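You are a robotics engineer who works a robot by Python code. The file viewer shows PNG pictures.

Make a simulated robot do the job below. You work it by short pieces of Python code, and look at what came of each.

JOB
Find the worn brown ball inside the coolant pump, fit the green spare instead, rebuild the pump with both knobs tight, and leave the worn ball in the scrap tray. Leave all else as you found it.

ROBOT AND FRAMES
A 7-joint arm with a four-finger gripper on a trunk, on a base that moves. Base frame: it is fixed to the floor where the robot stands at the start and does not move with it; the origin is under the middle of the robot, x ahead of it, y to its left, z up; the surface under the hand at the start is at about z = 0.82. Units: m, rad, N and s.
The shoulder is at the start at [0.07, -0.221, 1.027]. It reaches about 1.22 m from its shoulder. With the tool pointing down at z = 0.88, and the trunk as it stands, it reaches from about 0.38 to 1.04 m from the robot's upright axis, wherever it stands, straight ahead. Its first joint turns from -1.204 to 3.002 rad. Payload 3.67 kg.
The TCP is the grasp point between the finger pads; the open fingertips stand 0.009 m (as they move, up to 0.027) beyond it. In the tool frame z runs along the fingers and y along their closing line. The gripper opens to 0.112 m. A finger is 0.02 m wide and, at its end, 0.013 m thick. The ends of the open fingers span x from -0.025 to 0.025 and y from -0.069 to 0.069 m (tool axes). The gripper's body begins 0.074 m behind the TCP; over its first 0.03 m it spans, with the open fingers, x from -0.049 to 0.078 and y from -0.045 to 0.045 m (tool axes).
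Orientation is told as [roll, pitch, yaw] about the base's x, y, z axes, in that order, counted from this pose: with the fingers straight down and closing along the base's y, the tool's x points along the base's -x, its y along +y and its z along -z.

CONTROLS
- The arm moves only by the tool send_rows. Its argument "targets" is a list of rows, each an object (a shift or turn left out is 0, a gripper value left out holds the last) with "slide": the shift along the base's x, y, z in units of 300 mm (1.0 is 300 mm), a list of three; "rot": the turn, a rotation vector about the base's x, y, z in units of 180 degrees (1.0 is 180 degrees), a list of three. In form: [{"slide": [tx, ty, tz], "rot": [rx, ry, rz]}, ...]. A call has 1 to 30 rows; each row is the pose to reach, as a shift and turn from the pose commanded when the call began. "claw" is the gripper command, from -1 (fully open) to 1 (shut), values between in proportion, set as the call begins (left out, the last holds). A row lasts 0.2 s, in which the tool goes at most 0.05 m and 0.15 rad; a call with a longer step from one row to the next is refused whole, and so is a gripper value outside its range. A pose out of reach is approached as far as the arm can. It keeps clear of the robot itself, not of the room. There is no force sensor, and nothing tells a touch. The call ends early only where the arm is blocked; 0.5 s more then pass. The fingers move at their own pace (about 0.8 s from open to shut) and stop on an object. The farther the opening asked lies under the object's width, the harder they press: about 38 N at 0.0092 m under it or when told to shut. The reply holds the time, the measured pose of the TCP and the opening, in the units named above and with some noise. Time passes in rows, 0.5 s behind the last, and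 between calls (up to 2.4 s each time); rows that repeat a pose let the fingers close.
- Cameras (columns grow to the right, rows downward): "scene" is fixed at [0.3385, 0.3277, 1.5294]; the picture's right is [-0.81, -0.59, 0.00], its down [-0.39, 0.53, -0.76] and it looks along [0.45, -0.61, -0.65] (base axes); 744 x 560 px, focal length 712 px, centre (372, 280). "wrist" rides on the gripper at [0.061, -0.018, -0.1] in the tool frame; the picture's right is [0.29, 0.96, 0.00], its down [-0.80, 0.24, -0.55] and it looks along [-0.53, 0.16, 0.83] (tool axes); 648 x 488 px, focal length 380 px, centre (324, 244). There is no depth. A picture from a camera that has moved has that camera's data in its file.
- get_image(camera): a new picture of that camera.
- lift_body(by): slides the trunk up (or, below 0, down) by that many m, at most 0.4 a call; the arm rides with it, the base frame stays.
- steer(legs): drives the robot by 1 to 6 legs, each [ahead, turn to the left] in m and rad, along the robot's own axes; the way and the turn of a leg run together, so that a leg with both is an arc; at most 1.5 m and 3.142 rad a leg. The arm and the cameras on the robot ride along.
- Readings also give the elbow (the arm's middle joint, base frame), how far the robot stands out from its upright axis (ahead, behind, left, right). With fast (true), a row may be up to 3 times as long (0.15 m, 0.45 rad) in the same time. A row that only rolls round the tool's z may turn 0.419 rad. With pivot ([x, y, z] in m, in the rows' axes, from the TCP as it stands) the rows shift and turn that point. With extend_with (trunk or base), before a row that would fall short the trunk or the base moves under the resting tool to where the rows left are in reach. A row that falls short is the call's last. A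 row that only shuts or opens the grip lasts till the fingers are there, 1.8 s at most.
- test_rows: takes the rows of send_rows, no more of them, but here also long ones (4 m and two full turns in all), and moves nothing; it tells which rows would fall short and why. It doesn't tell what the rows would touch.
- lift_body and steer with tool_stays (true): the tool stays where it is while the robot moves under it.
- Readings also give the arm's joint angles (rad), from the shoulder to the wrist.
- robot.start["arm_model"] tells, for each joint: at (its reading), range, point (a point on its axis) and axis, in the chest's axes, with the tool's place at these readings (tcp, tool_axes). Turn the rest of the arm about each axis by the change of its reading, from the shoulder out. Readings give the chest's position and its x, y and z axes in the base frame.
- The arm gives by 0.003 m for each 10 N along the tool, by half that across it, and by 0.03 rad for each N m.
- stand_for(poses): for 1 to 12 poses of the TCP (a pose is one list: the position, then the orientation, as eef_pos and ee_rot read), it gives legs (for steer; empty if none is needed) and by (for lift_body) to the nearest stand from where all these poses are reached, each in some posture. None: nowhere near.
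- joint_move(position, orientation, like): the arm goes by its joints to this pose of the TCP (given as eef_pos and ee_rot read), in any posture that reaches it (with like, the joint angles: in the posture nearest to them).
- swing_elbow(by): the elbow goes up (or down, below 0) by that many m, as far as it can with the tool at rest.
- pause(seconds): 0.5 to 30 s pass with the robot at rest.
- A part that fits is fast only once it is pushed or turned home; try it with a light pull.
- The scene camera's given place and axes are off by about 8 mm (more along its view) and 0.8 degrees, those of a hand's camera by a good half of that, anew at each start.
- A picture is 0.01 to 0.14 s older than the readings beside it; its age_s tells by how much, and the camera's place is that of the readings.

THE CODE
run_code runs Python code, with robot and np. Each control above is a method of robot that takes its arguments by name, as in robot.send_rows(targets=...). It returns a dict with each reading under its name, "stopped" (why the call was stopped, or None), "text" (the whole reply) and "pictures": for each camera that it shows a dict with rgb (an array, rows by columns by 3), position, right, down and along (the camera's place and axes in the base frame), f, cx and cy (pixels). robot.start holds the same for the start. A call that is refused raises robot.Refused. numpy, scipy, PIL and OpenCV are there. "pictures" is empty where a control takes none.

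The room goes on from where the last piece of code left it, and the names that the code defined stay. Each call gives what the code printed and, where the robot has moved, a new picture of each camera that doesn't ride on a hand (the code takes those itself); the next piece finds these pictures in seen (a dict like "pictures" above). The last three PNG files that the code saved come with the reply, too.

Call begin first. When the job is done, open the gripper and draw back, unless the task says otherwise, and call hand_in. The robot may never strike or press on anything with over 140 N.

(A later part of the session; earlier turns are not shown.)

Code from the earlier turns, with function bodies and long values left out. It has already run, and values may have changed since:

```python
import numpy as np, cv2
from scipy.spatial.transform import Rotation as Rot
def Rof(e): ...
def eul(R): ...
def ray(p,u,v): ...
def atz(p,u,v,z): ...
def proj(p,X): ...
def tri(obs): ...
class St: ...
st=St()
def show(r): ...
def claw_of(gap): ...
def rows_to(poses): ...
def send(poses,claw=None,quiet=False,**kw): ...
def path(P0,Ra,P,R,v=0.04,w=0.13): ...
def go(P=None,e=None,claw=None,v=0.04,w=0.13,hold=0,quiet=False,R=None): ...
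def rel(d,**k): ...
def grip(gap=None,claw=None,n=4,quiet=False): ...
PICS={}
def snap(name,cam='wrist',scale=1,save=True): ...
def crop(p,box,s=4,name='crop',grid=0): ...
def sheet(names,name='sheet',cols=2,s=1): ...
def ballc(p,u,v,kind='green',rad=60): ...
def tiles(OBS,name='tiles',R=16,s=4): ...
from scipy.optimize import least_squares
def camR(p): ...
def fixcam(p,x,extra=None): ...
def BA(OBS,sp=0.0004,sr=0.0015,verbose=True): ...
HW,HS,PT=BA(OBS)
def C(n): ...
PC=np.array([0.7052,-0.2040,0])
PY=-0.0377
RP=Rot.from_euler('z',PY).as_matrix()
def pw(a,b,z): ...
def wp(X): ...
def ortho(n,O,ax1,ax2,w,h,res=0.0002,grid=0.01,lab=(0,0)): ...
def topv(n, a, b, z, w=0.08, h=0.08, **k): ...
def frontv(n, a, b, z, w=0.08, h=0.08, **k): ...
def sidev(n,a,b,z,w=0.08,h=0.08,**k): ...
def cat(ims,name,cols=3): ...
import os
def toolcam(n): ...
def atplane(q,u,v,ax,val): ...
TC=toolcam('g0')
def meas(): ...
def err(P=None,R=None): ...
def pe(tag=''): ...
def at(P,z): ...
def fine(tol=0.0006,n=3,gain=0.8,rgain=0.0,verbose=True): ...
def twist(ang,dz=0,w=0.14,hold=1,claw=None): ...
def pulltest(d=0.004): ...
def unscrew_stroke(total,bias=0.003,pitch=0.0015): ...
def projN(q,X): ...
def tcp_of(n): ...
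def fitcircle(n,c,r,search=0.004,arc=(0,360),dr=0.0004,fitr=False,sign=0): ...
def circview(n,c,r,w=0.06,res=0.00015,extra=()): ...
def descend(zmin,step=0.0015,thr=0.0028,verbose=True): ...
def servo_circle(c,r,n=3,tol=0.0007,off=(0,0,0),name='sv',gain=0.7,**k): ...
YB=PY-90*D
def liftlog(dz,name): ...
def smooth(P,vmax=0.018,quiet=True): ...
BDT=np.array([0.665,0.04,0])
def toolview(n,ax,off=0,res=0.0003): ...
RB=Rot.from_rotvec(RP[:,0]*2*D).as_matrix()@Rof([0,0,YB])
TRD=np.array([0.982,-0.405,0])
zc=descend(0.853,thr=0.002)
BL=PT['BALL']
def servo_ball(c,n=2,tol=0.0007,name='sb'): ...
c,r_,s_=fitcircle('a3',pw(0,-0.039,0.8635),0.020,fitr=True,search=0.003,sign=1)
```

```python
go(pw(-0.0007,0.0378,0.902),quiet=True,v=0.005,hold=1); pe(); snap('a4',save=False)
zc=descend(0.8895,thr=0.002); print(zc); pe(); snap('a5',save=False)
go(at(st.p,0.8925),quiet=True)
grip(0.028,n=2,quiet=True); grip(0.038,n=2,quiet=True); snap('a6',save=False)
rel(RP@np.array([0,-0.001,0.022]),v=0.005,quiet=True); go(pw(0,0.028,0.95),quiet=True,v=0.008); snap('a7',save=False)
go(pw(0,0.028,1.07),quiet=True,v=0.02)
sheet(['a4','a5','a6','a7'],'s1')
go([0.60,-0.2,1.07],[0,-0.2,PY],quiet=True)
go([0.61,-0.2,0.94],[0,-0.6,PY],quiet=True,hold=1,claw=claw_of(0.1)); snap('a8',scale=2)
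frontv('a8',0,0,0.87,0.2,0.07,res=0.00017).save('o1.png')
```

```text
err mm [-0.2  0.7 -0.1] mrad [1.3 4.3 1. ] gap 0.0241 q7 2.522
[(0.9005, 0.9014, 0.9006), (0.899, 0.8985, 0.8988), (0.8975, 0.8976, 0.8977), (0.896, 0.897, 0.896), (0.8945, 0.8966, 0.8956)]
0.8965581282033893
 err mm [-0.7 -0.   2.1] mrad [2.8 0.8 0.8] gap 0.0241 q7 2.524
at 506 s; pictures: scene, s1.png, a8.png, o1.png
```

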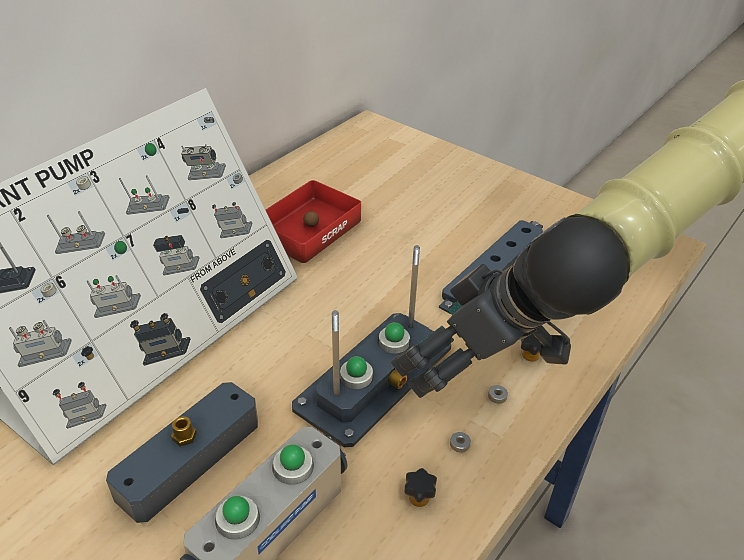

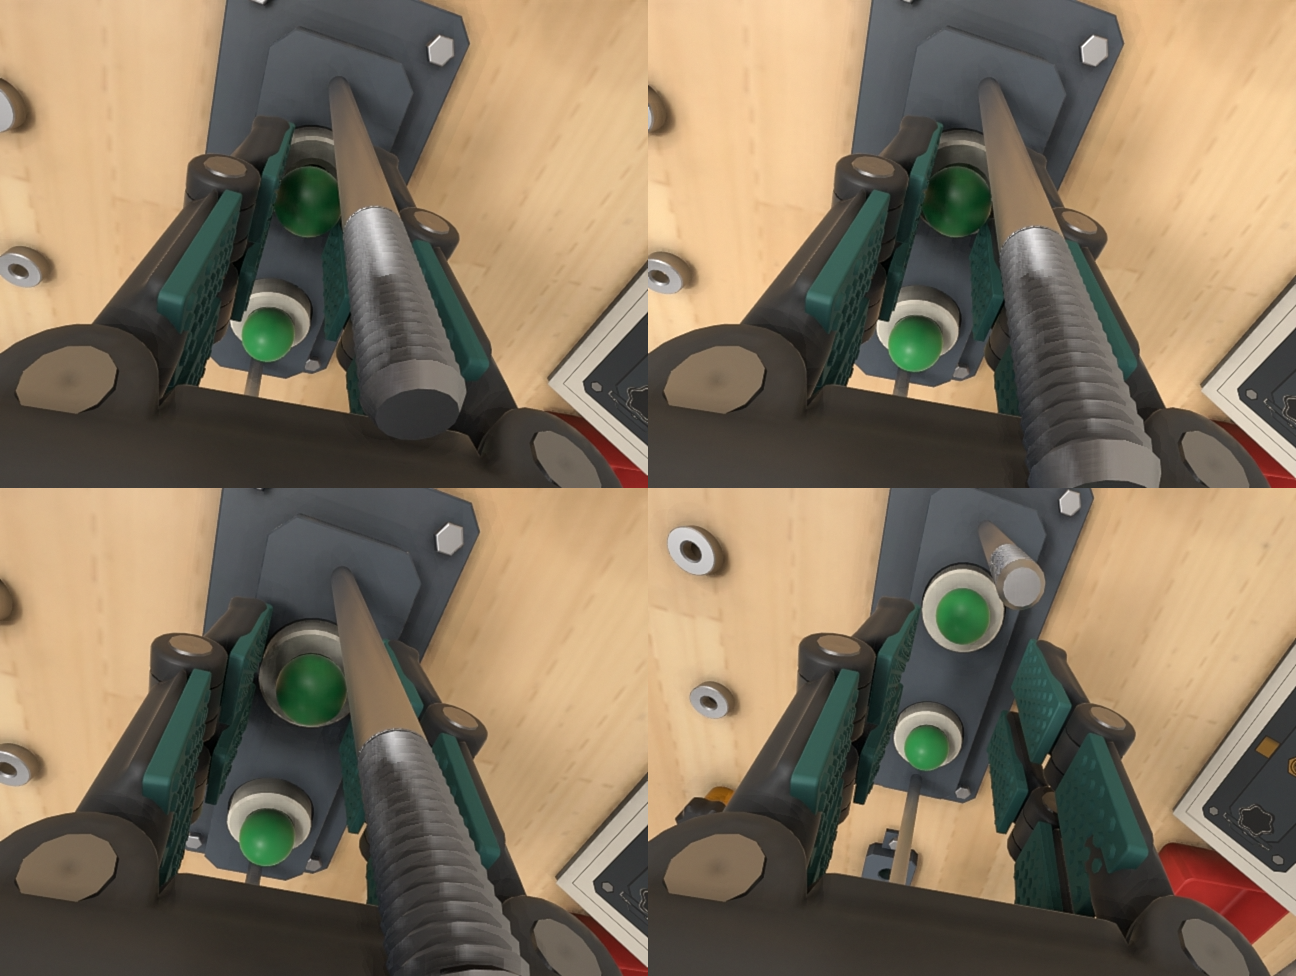

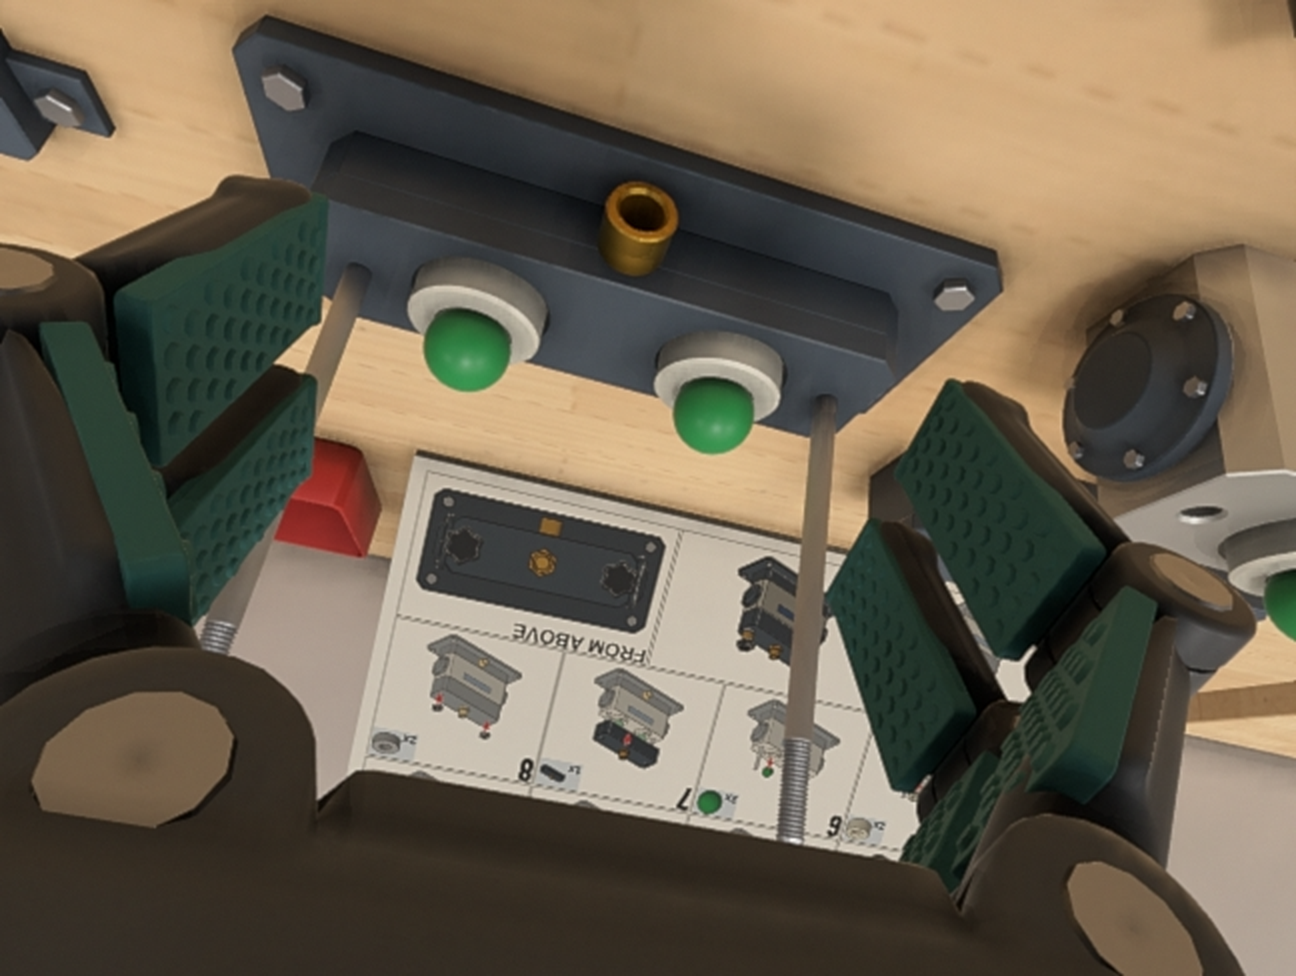

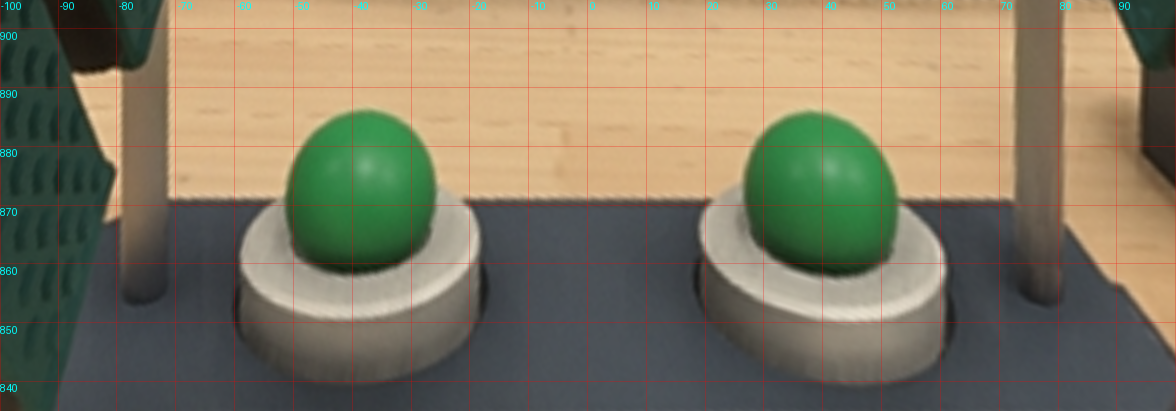

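```python
go([0.58,-0.2,1.0],[0,-0.3,PY],quiet=True); go([0.58,-0.15,1.07],[0,0,PY],quiet=True,claw=claw_of(0.085))
go(at(BDT,1.07),[0,0,YB],quiet=True); go(at(BDT,0.94),quiet=True,v=0.02,hold=1); fine(n=1)
SLp=at(BDT,0.9015)+RP@np.array([0,0.039,0])
cc,rr,P=servo_circle(SLp,0.020,off=(0.039,0,0),name='e0',search=0.004,sign=1,n=1,fitr=True)
go(at(BDT,0.887),quiet=True,v=0.008,hold=1); pe()
def intool(n):
    p=dict(PICS[n]); q=dict(TC); q['rgb']=p['rgb']; return q
def ball_in_tool(n,uv,r=0.0129):
    q=intool(n); c,ang=ballc(q,*uv); o,d=ray(q,*c); return o+d*r/np.sin(ang)
for n in ['bd0','bd7','x1']: print(n,ball_in_tool(n,(350,137))*1000)
snap('e1',save=False); print('now',ball_in_tool('e1',(350,137))*1000)
sheet(['x1','e1'],'s1')
```

```text
fine 1 [-1.3  0.1 -1.3] [ 5.9  2.2 -4.2]
 servo 0 off mm [ 0.26 -0.42] c [0.6656 0.0786 0.9015] r 0.0197 s 8.8 z 0.9387
 err mm [ 0.3  0.7 -3.7] mrad [ 5.3  1.5 -4.5] gap 0.0849 q7 2.705
bd0 [ 38.7529   0.2829 -21.6951]
bd7 [ 38.8285   0.2531 -21.8122]
x1 [ 38.7861   0.2357 -21.818 ]
now [ 38.1792   0.1016 -23.6925]
at 515 s; pictures: scene, s1.png
```

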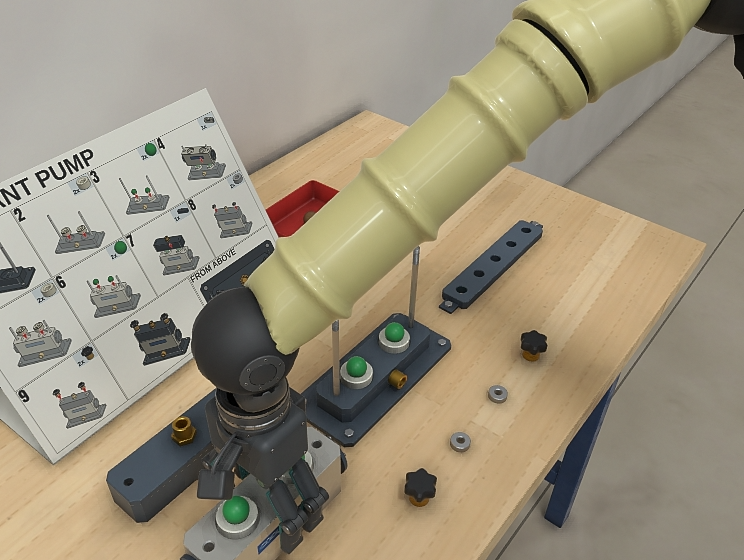

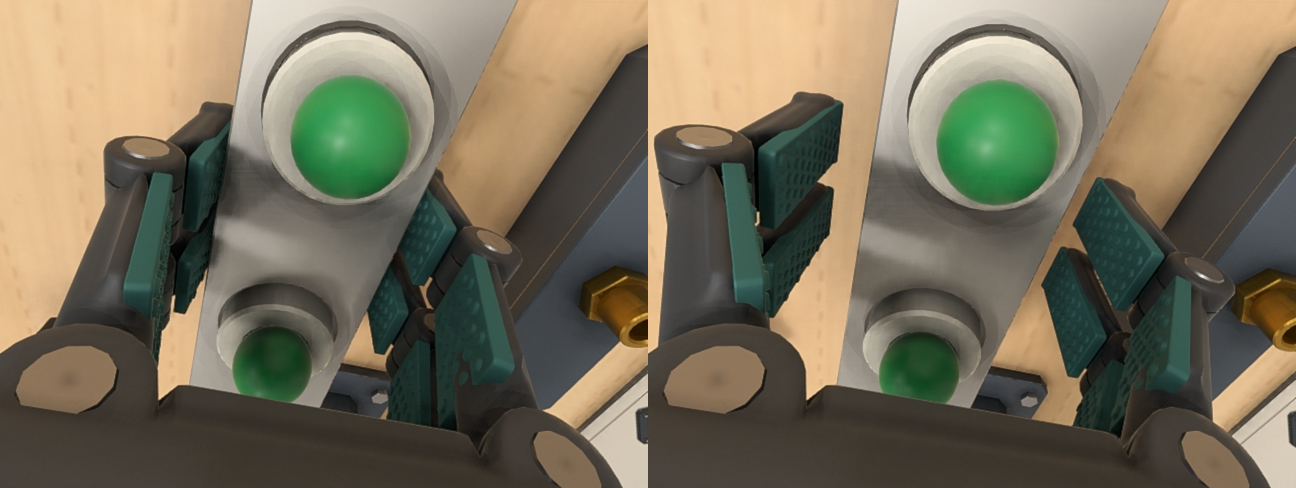

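```python
ref=ball_in_tool('bd7',(350,137))
for k in range(3):
    snap('e1',save=False); d=ball_in_tool('e1',(350,137))-ref; print(d*1000)
    if np.linalg.norm(d)<0.0006: break
    P0=st.p.copy(); st.p=st.p-st.R@d*0.8; send([(P0,st.R)]*2,quiet=True)
grip(0.064,n=2,quiet=True); grip(claw=1,n=3); snap('e2',save=False); print((ball_in_tool('e2',(350,137))-ref)*1000)
rel([0,0,0.012],v=0.004,quiet=True); snap('e3',save=False); print((ball_in_tool('e3',(350,137))-ref)*1000); pe()
smooth(at(BDT,1.089)); smooth(at(PC,1.089)); pe(); snap('e4',save=False); snap('e4s',cam='scene',save=False); print((ball_in_tool('e4',(350,137))-ref)*1000)
sheet(['bd10','e4'],'s1'); cat([crop(n,(290,150,470,340),4,'tmp') for n in ['bd10s','e4s']],'s2'); os.remove('tmp.png')
```

```text
[-0.6452 -0.1565 -1.925 ]
[ 0.2409  0.6416 -0.1106]
[-0.2827 -0.5958  0.731 ]
t 518.7 pos [0.6641, 0.0395, 0.8859] rot [-0.004, 0.004, -1.612] gap 0.0559 stop None q [2.34, 0.222, 0.792, 1.869, -0.855, -0.953, 2.712]
[-0.1494 -0.1694  0.205 ]
[-0.1597 -0.1752  0.1451]
 err mm [-0.9  0.3 -0.3] mrad [-2.8  0.7 -3.8] gap 0.0559 q7 2.705
 err mm [-0.6  0.7  0.8] mrad [ 2.6  1.1 -3.1] gap 0.0559 q7 2.344
[-0.1795 -0.1576  0.238 ]
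at 529 s; pictures: scene, s1.png, s2.png
```

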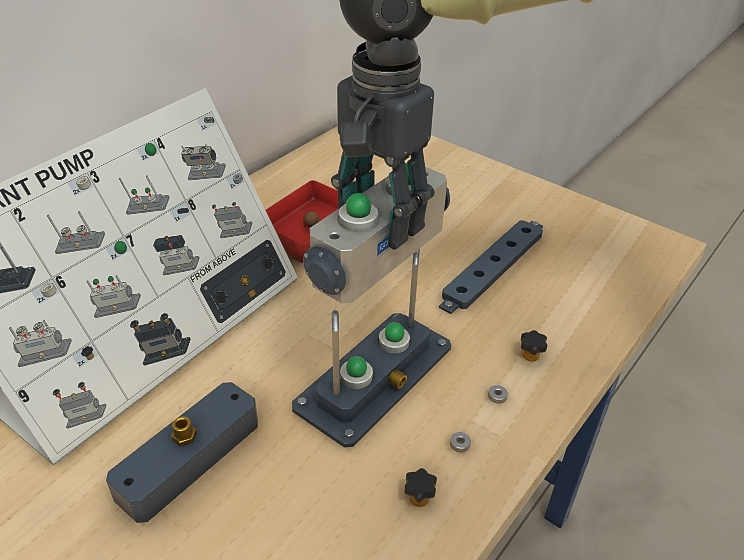

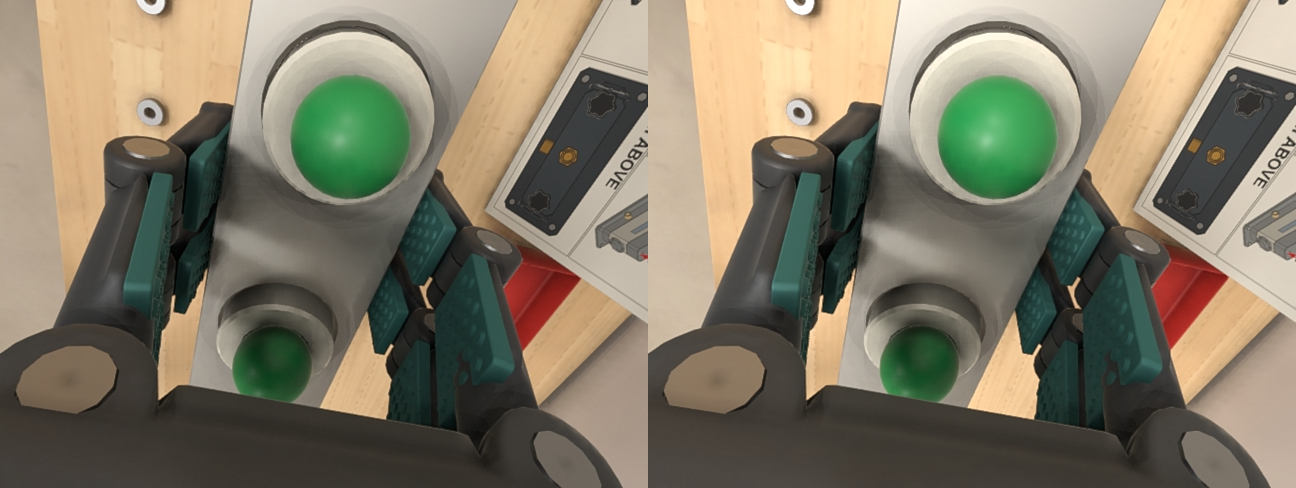

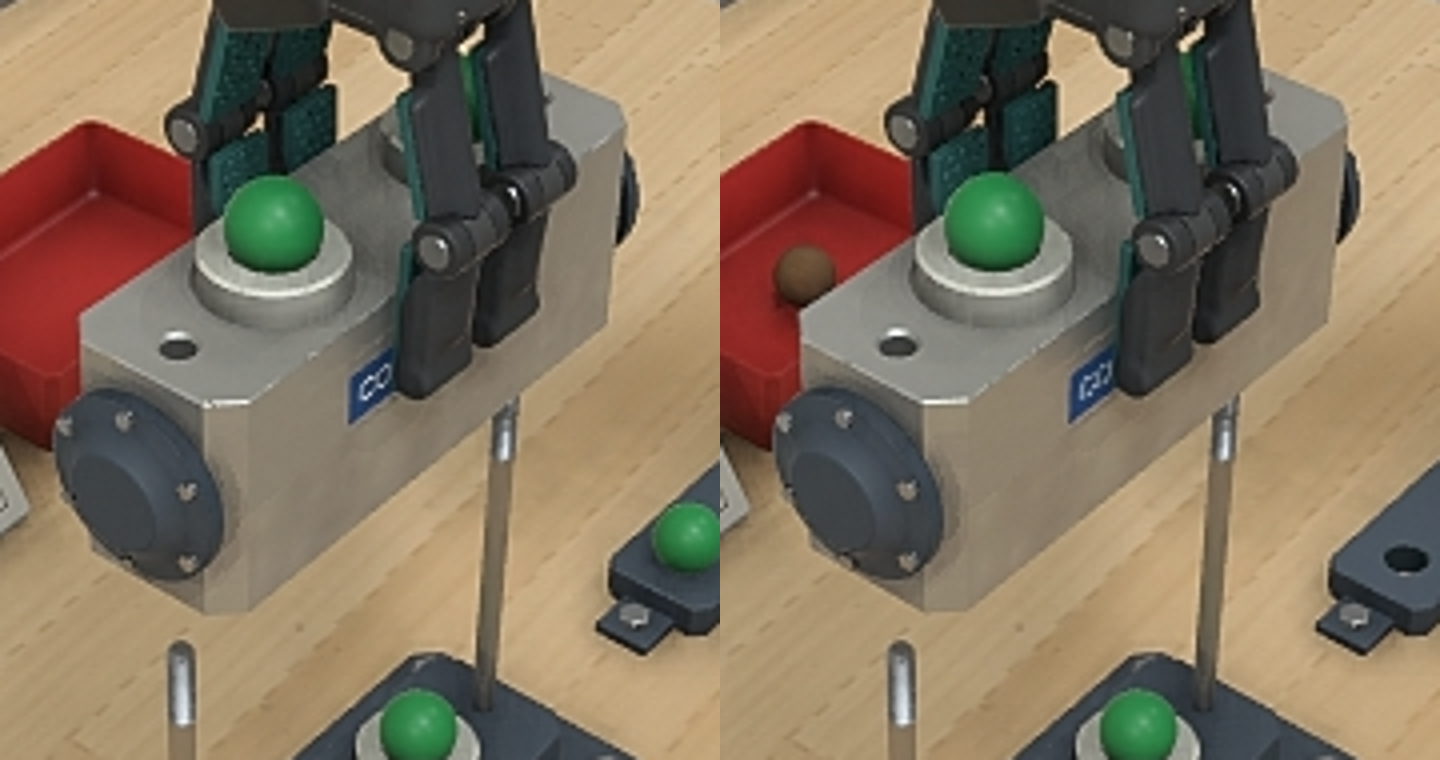

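```python
# board plane from triangulated corners
B1=atz(C('S'),297,279,0.8205);B2=atz(C('S'),53,464,0.8205)
B3,res=tri([(C('S'),206,88),(C('b3'),647-1021/2+.5,487-322/2+.5)]); print(B1,B2,B3,res)
BN=np.cross(B2-B1,B3-B1);BN/=np.linalg.norm(BN)
def hp(im):
    g=np.log(cv2.cvtColor(im,cv2.COLOR_RGB2GRAY).astype(np.float32)+10); g=cv2.GaussianBlur(g,(0,0),0.8)-cv2.GaussianBlur(g,(0,0),6)
    return np.clip(128+g*250,0,255).astype(np.uint8)
def bgmask(q):
    m=np.zeros((488,648),np.uint8)
    cv2.fillPoly(m,[np.array([(50,2),(232,2),(222,90),(185,95),(160,122),(95,132),(90,200),(70,215)])],1)
    cv2.fillPoly(m,[np.array([(545,2),(646,2),(646,330),(535,262),(525,222),(470,195),(470,140)])],1)
    return m
def relpose(refn,curn,lever=0.068,verbose=True):
    qa=C(refn); A=hp(qa['rgb']);Bi=hp(PICS[curn]['rgb'])
    pts=cv2.goodFeaturesToTrack(A,300,0.01,5,mask=bgmask(qa),blockSize=7)
    p1,s1,_=cv2.calcOpticalFlowPyrLK(A,Bi,pts,None,winSize=(17,17),maxLevel=2)
    p0,s0,_=cv2.calcOpticalFlowPyrLK(Bi,A,p1,None,winSize=(17,17),maxLevel=2)
    ok=(s1[:,0]==1)&(s0[:,0]==1)&(np.linalg.norm(p0-pts,axis=2)[:,0]<0.15)
    pa=pts[ok,0];pb=p1[ok,0]; X=[]
    for u,v in pa:
        o,d=ray(qa,u,v); Xt=o+d*(0.823-o[2])/d[2]; t=((B1-o)@BN)/(d@BN); Xb=o+d*t
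        X.append(Xb if (t>0 and Xb[2]>0.82 and Xb[1]>B1[1]) else Xt)
    X=np.array(X); Pt,Rt=tcp_of(refn); Pv=Pt+Rt@np.array([0,0,lever])
    def f(x):
        Rr=Rot.from_rotvec(x[3:]).as_matrix(); q=dict(qa); q['position']=Pv+x[:3]+Rr@(qa['position']-Pv)
        for k in ('right','down','along'): q[k]=Rr@qa[k]
        u,v=projN(q,X); return np.r_[u-pb[:,0],v-pb[:,1]]
    s=least_squares(f,np.zeros(6),x_scale=0.001,loss='cauchy',f_scale=0.15)
    r=f(s.x); sd=np.sqrt(np.diag(np.linalg.inv(s.jac.T@s.jac)))*0.15
    if verbose: print(refn,curn,'n',len(X),'med res %.2f'%np.median(abs(r)),'d mm',np.round(s.x[:3]*1000,2),'mrad',np.round(s.x[3:]*1000,1),'sd',np.round(sd*1000,1))
    return s.x
relpose('bd10','e4'); relpose('bd7','bd8'); relpose('bd8','bd9'); relpose('bd6','bd7')
go(at(PC,1.064),quiet=True,v=0.005,hold=1); pe(); snap('e5',save=False); x=relpose('bd8','e5')
```

```text
[ 0.9135 -0.2903  0.8205] [0.9197 0.1288 0.8205] [ 1.0545 -0.2861  1.0888] [[0.1, -0.1], [0.3, -0.1]]
bd10 e4 n 86 med res 0.03 d mm [-0.66  0.43  1.49] mrad [-2.2 -0.9 -1.9] sd [0.1 0.1 0.1 0.4 0.5 0.2]
bd7 bd8 n 62 med res 0.06 d mm [0.48 0.39 8.65] mrad [ 0.7 -0.2  0.6] sd [0.2 0.1 0.1 0.7 0.8 0.2]
bd8 bd9 n 76 med res 0.06 d mm [-0.36 -0.86  7.95] mrad [-0.1 -0.3  0.2] sd [0.2 0.1 0.1 0.6 0.7 0.2]
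bd6 bd7 n 43 med res 0.07 d mm [-0.07 -0.21 13.69] mrad [-1.1 -0.6 -0.9] sd [0.2 0.2 0.1 0.9 1.  0.3]
 err mm [0.  0.3 0.5] mrad [ 0.9  2.  -2.9] gap 0.0559 q7 2.36
bd8 e5 n 77 med res 0.04 d mm [-1.26 -1.33  4.55] mrad [-2.7 -0.3 -2.3] sd [0.2 0.1 0.1 0.5 0.6 0.2]
at 530 s; pictures: scene
```

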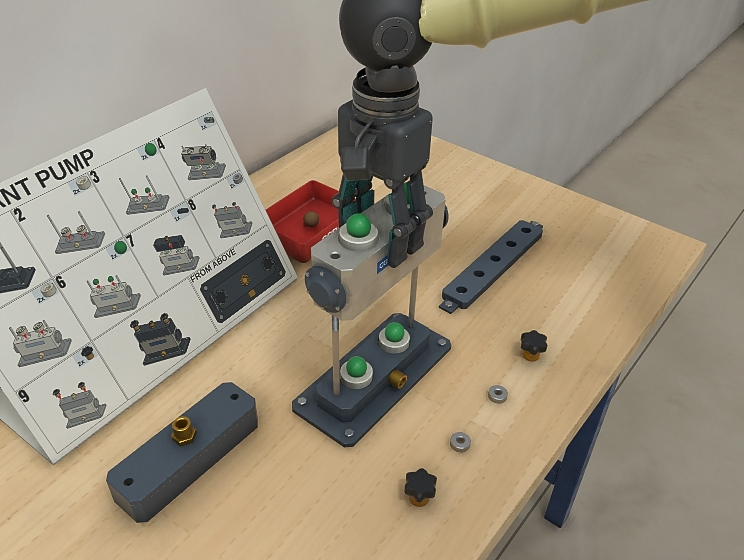

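```python
def align(refn,tgt=(0,0),n=3,tol=0.0005,lever=0.068,name='al'):
    for k in range(n+1):
        snap(name,save=False); x=relpose(refn,name,lever); d=np.r_[x[:2]-np.array(tgt),0]
        if np.linalg.norm(d)<tol or k==n: break
        P0=st.p.copy(); st.p=st.p+d*0.7; send([(P0,st.R)]*2,quiet=True)
    return x
align('bd8',tgt=(-0.0004,-0.0003))
zc=descend(1.048,step=0.002,thr=0.0028); snap('e6',save=False); relpose('bd7','e6'); print((ball_in_tool('e6',(350,137))-ref)*1000)
snap('e6s',cam='scene',save=False); crop('e6s',(290,170,470,420),5,'crop')
```

```text
bd8 al n 77 med res 0.04 d mm [-1.27 -1.34  4.55] mrad [-2.6 -0.3 -2.2] sd [0.2 0.1 0.1 0.5 0.6 0.2]
bd8 al n 76 med res 0.03 d mm [-0.5  -0.67  4.04] mrad [-2.6 -0.7 -1.5] sd [0.1 0.1 0.1 0.5 0.6 0.2]
[(1.062, 1.0633, 1.0627), (1.06, 1.0602, 1.0595), (1.058, 1.058, 1.059), (1.056, 1.0558, 1.0555), (1.054, 1.0538, 1.0553), (1.052, 1.052, 1.0532), (1.05, 1.0506, 1.0503), (1.048, 1.0479, 1.0488)]
bd7 e6 n 61 med res 0.04 d mm [ 0.97  0.76 -3.34] mrad [-4.3 -0.6 -1.2] sd [0.2 0.1 0.1 0.5 0.6 0.2]
[-0.198  -0.157   0.2617]
at 535 s; pictures: scene, crop.png
```

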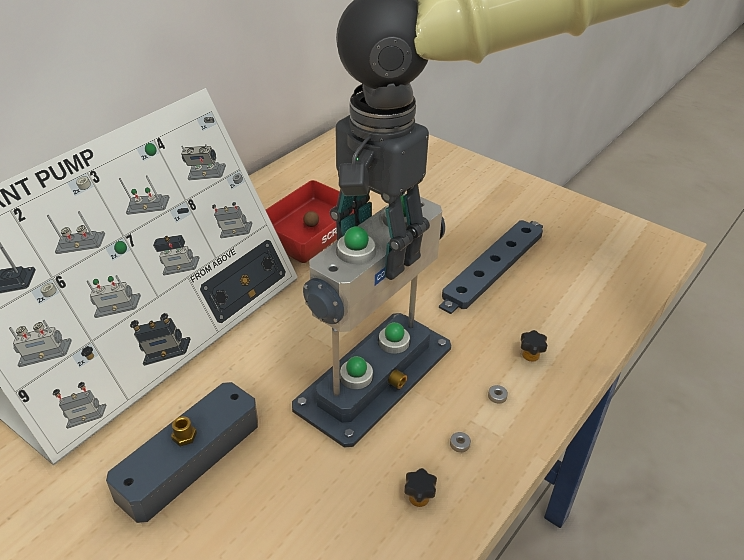

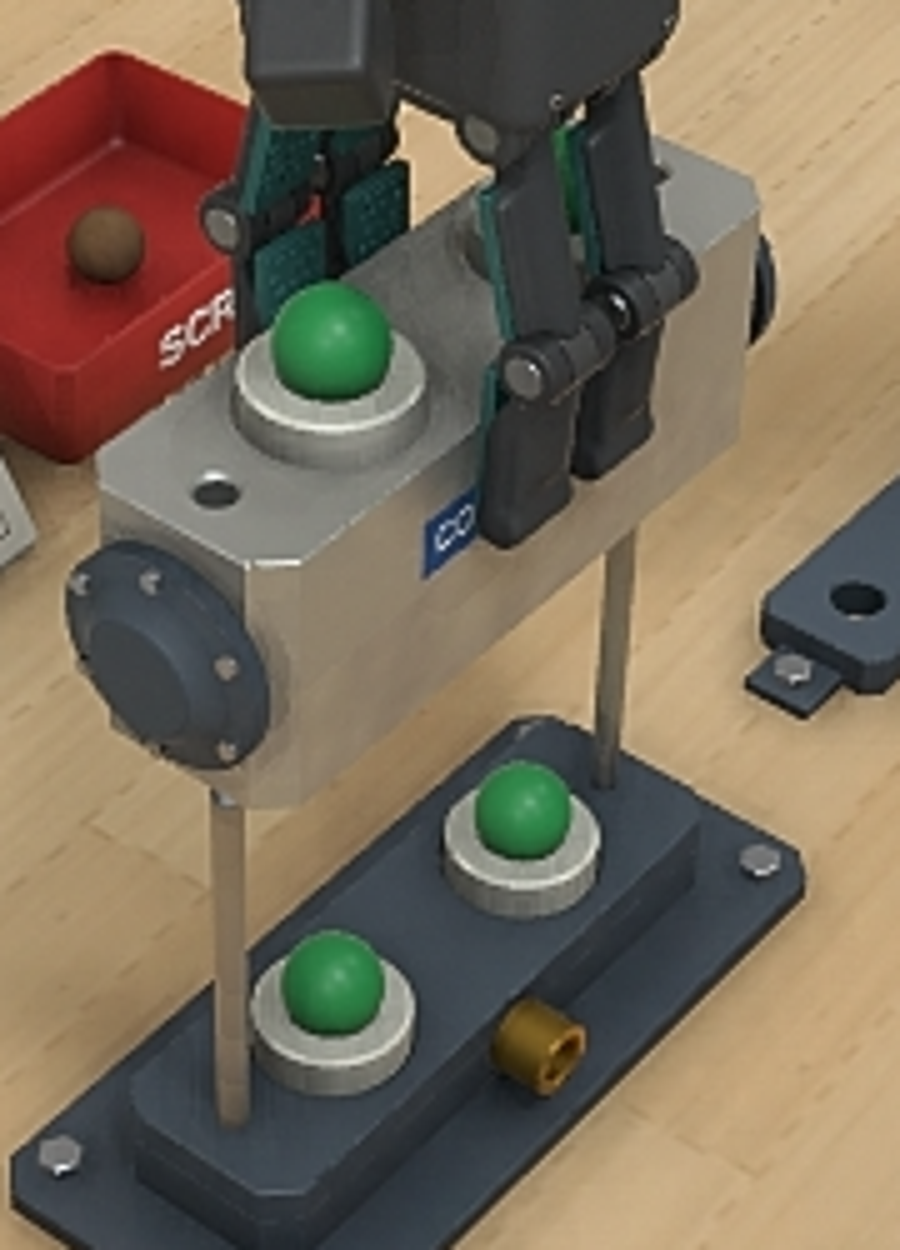

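```python
rel([-0.0005,-0.0004,0],quiet=True)
zc=descend(0.948,step=0.008,thr=0.0032); snap('e7',save=False); relpose('bd3','e7')
assert st.p[2]<0.9485
zc=descend(0.936,step=0.004,thr=0.003); align('bd2',n=2,tol=0.0006); relpose('bd0','bd2')
zc=descend(0.916,step=0.0015,thr=0.003); snap('e8',save=False); relpose('bd0','e8'); print((ball_in_tool('e8',(350,137))-ball_in_tool('bd0',(350,137)))*1000); pe()
snap('e8s',cam='scene',save=False); cat([crop(n,(290,260,460,450),4,'tmp') for n in ['bd0s','e8s']],'s2'); os.remove('tmp.png')
```

```text
[(1.04, 1.0396, 1.04), (1.032, 1.0315, 1.0301), (1.024, 1.023, 1.0233), (1.016, 1.0159, 1.0159), (1.008, 1.007, 1.0077), (1.0, 0.9993, 0.9999), (0.992, 0.992, 0.9909), (0.984, 0.9847, 0.9829), (0.976, 0.9757, 0.9757), (0.968, 0.9669, 0.9676), (0.96, 0.958, 0.958), (0.952, 0.951, 0.952), (0.948, 0.9473, 0.9481)]
bd3 e7 n 24 med res 0.04 d mm [-0.02 -0.1   2.29] mrad [-1.6  0.9 -2.7] sd [0.3 0.1 0.2 2.  1.2 0.6]
[(0.944, 0.9439, 0.9434), (0.94, 0.9392, 0.9393), (0.936, 0.9364, 0.9373)]
bd2 al n 16 med res 0.21 d mm [-1.95 -0.76  2.99] mrad [-0.6 -1.9 -1.5] sd [0.7 0.1 0.4 2.9 3.4 1.8]
bd2 al n 17 med res 0.44 d mm [-1.31 -1.02  1.1 ] mrad [ 1.3 -3.8  2.3] sd [0.7 0.1 0.5 3.8 3.8 2.1]
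bd2 al n 16 med res 0.05 d mm [0.54 0.88 3.11] mrad [-0.6  0.5  2.1] sd [0.3 0.1 0.2 2.1 1.3 0.6]
code56:30: RuntimeWarning: invalid value encountered in sqrt
  r=f(s.x); sd=np.sqrt(np.diag(np.linalg.inv(s.jac.T@s.jac)))*0.15
bd0 bd2 n 2 med res 0.00 d mm [-0.01 -0.43 11.46] mrad [-0.   1.   1.4] sd [       nan  3186999.8        nan 50128836.1        nan 20387899.2]
[(0.9345, 0.934, 0.933), (0.933, 0.9339, 0.9329), (0.9315, 0.9319, 0.9316), (0.93, 0.9308, 0.932), (0.9285, 0.9283, 0.9292), (0.927, 0.9278, 0.9276), (0.9255, 0.9246, 0.925), (0.924, 0.9237, 0.9233), (0.9225, 0.9236, 0.9231), (0.921, 0.9214, 0.9208), (0.9195, 0.9195, 0.9201), (0.918, 0.9195, 0.9201), (0.9165, 0.9196, 0.9201)]
bd0 e8 n 51 med res 0.20 d mm [0.56 1.08 0.33] mrad [-3.4  3.6  0.3] sd [0.1 0.1 0.1 1.2 0.8 0.3]
[-0.2573 -0.1242  0.1809]
 err mm [0.5 1.1 3.1] mrad [1.  4.  0.9] gap 0.0559 q7 2.428
at 552 s; pictures: scene, s2.png
```

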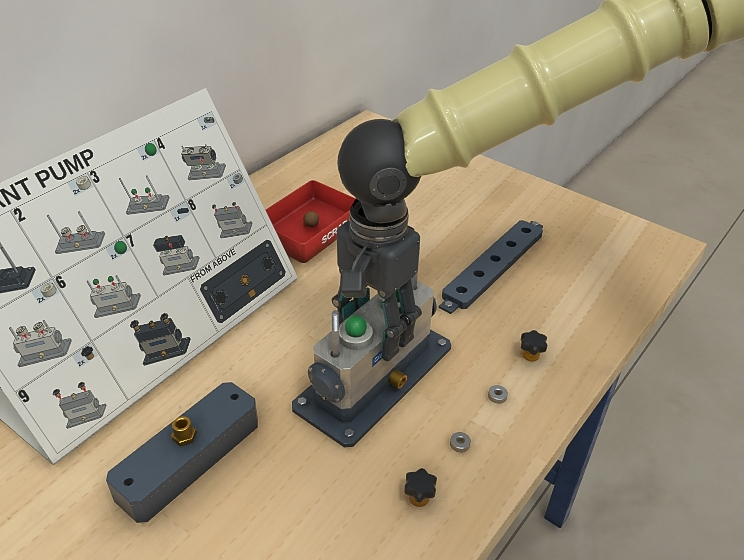

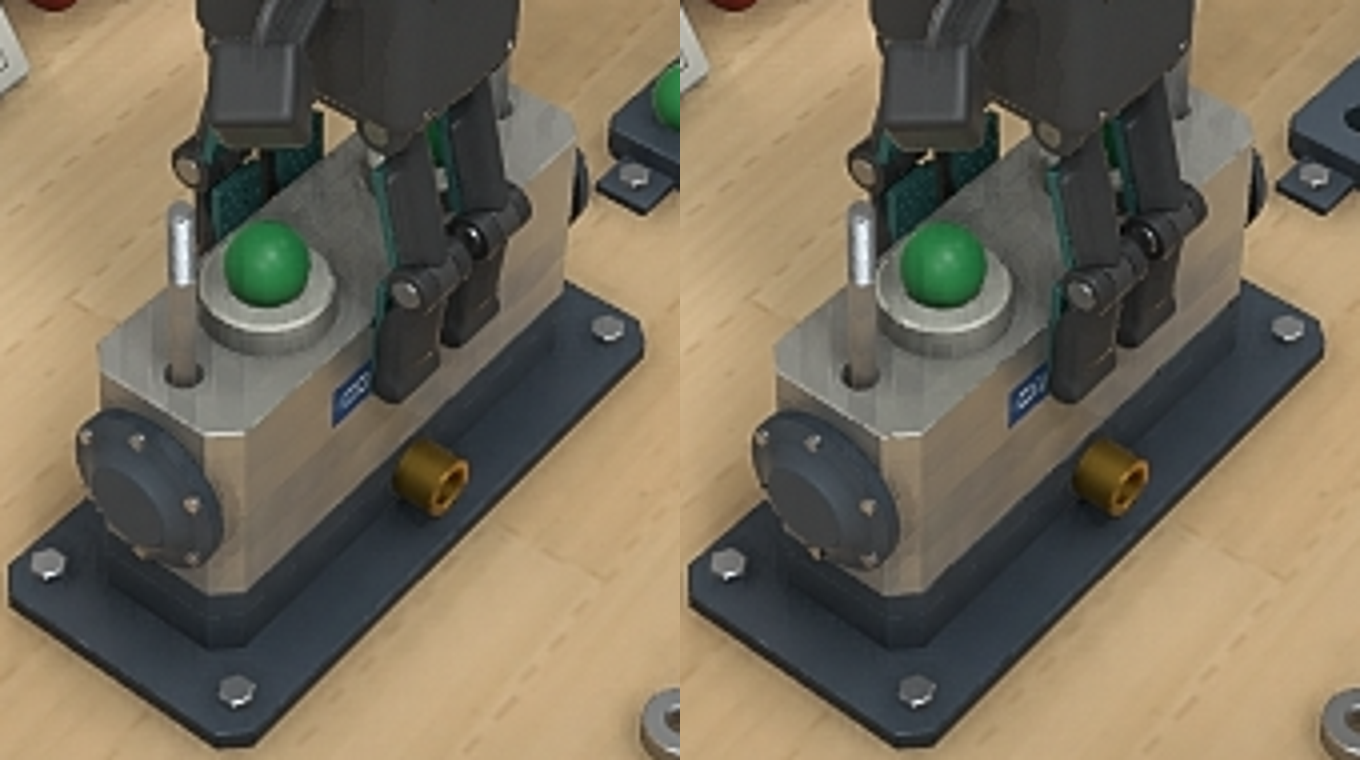

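```python
go(at(st.p,0.9235),quiet=True,v=0.003,hold=1); pe(); snap('e9',save=False); x=relpose('bd0','e9')
x=align('bd0',n=3,tol=0.0004)
zc=descend(0.9150,step=0.002,thr=0.0045); snap('e10',save=False); relpose('bd0','e10'); print((ball_in_tool('e10',(350,137))-ball_in_tool('bd0',(350,137)))*1000); pe()
snap('e10s',cam='scene',save=False); cat([crop(n,(290,260,460,450),4,'tmp') for n in ['bd0s','e10s']],'s2'); os.remove('tmp.png')
```

```text
err mm [ 0.8  1.4 -2. ] mrad [-1.2  4.9  1.3] gap 0.0559 q7 2.426
bd0 e9 n 46 med res 0.15 d mm [0.92 0.81 2.43] mrad [-7.8  3.8  0.3] sd [0.1 0.1 0.1 1.1 0.7 0.3]
bd0 al n 45 med res 0.17 d mm [0.9  0.81 2.45] mrad [-7.3  3.8  0.3] sd [0.1 0.1 0.1 1.6 1.  0.5]
bd0 al n 53 med res 0.16 d mm [1.02 0.63 2.65] mrad [-6.8  4.2 -0.5] sd [0.1 0.1 0.1 1.1 0.7 0.3]
bd0 al n 49 med res 0.18 d mm [0.88 0.43 3.06] mrad [-2.3  2.8 -0.1] sd [0.1 0.1 0.1 1.5 0.9 0.6]
bd0 al n 46 med res 0.12 d mm [0.13 0.66 3.14] mrad [-2.7  2.1 -3.8] sd [0.1 0.1 0.1 1.3 0.8 0.4]
[(0.9215, 0.9212, 0.9207), (0.9195, 0.9198, 0.9203), (0.9175, 0.9194, 0.9207), (0.9155, 0.9194, 0.9207), (0.915, 0.9201, 0.9207)]
bd0 e10 n 49 med res 0.11 d mm [-0.87  0.12  0.36] mrad [-4.8  2.4  0.1] sd [0.1 0.1 0.1 1.2 0.8 0.3]
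[-0.3284 -0.1005  0.1034]
 err mm [-0.4  0.6  5.1] mrad [ 0.9  4.1 -0.6] gap 0.0559 q7 2.433
at 557 s; pictures: scene, s2.png
```

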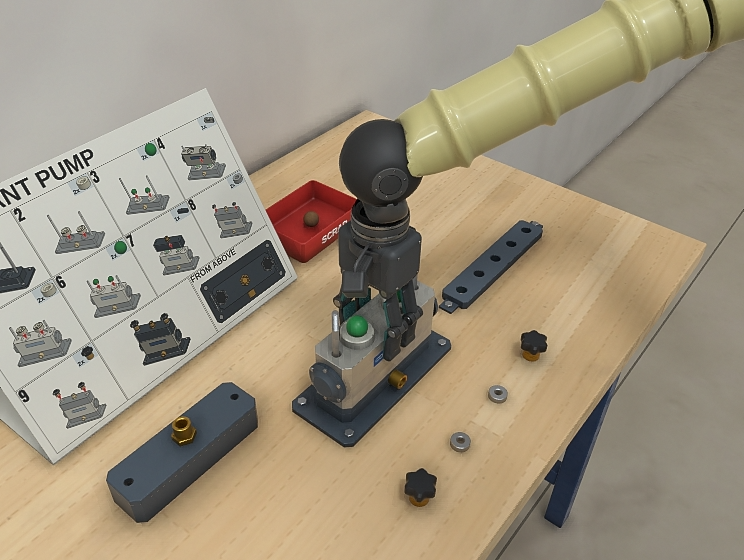

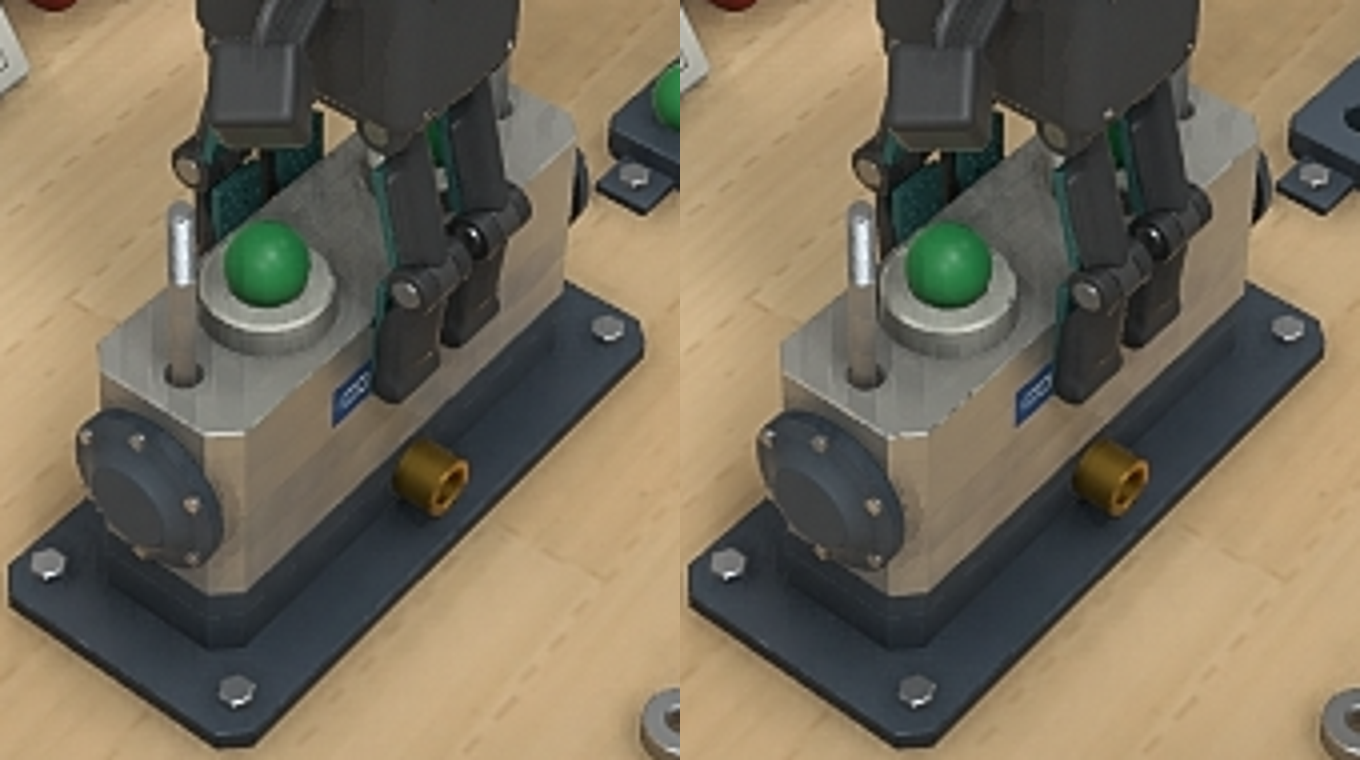

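```python
go(at(st.p,0.9195),quiet=True,hold=1); grip(0.062,n=2,quiet=True); grip(0.085,n=2,quiet=True)
go(at(PC,0.97),quiet=True,v=0.01); go(at(PC,1.04),quiet=True,v=0.02)
go(at(pw(0,0.03,0),1.04),quiet=True,hold=1); snap('h0',save=False)
go(at(pw(0,0.0,0),1.04),[0,0,PY],quiet=True,hold=1); snap('h1',save=False)
go([0.62,-0.2,1.04],[0,-0.3,PY],quiet=True)
go([0.62,-0.2,0.96],[0,-0.7,PY],quiet=True,hold=1,claw=-1); snap('h2',save=False)
cat([topv(n,0,0,0.924,0.08,0.2,res=0.00022) for n in ['v0','h0','v1','h1']],'o1',cols=4)
cat([frontv(n,-0.0275,0,0.89,0.22,0.15,res=0.00022) for n in ['v2','h2']],'o2',cols=1)
```

```text
at 570 s; pictures: scene, o1.png, o2.png
```

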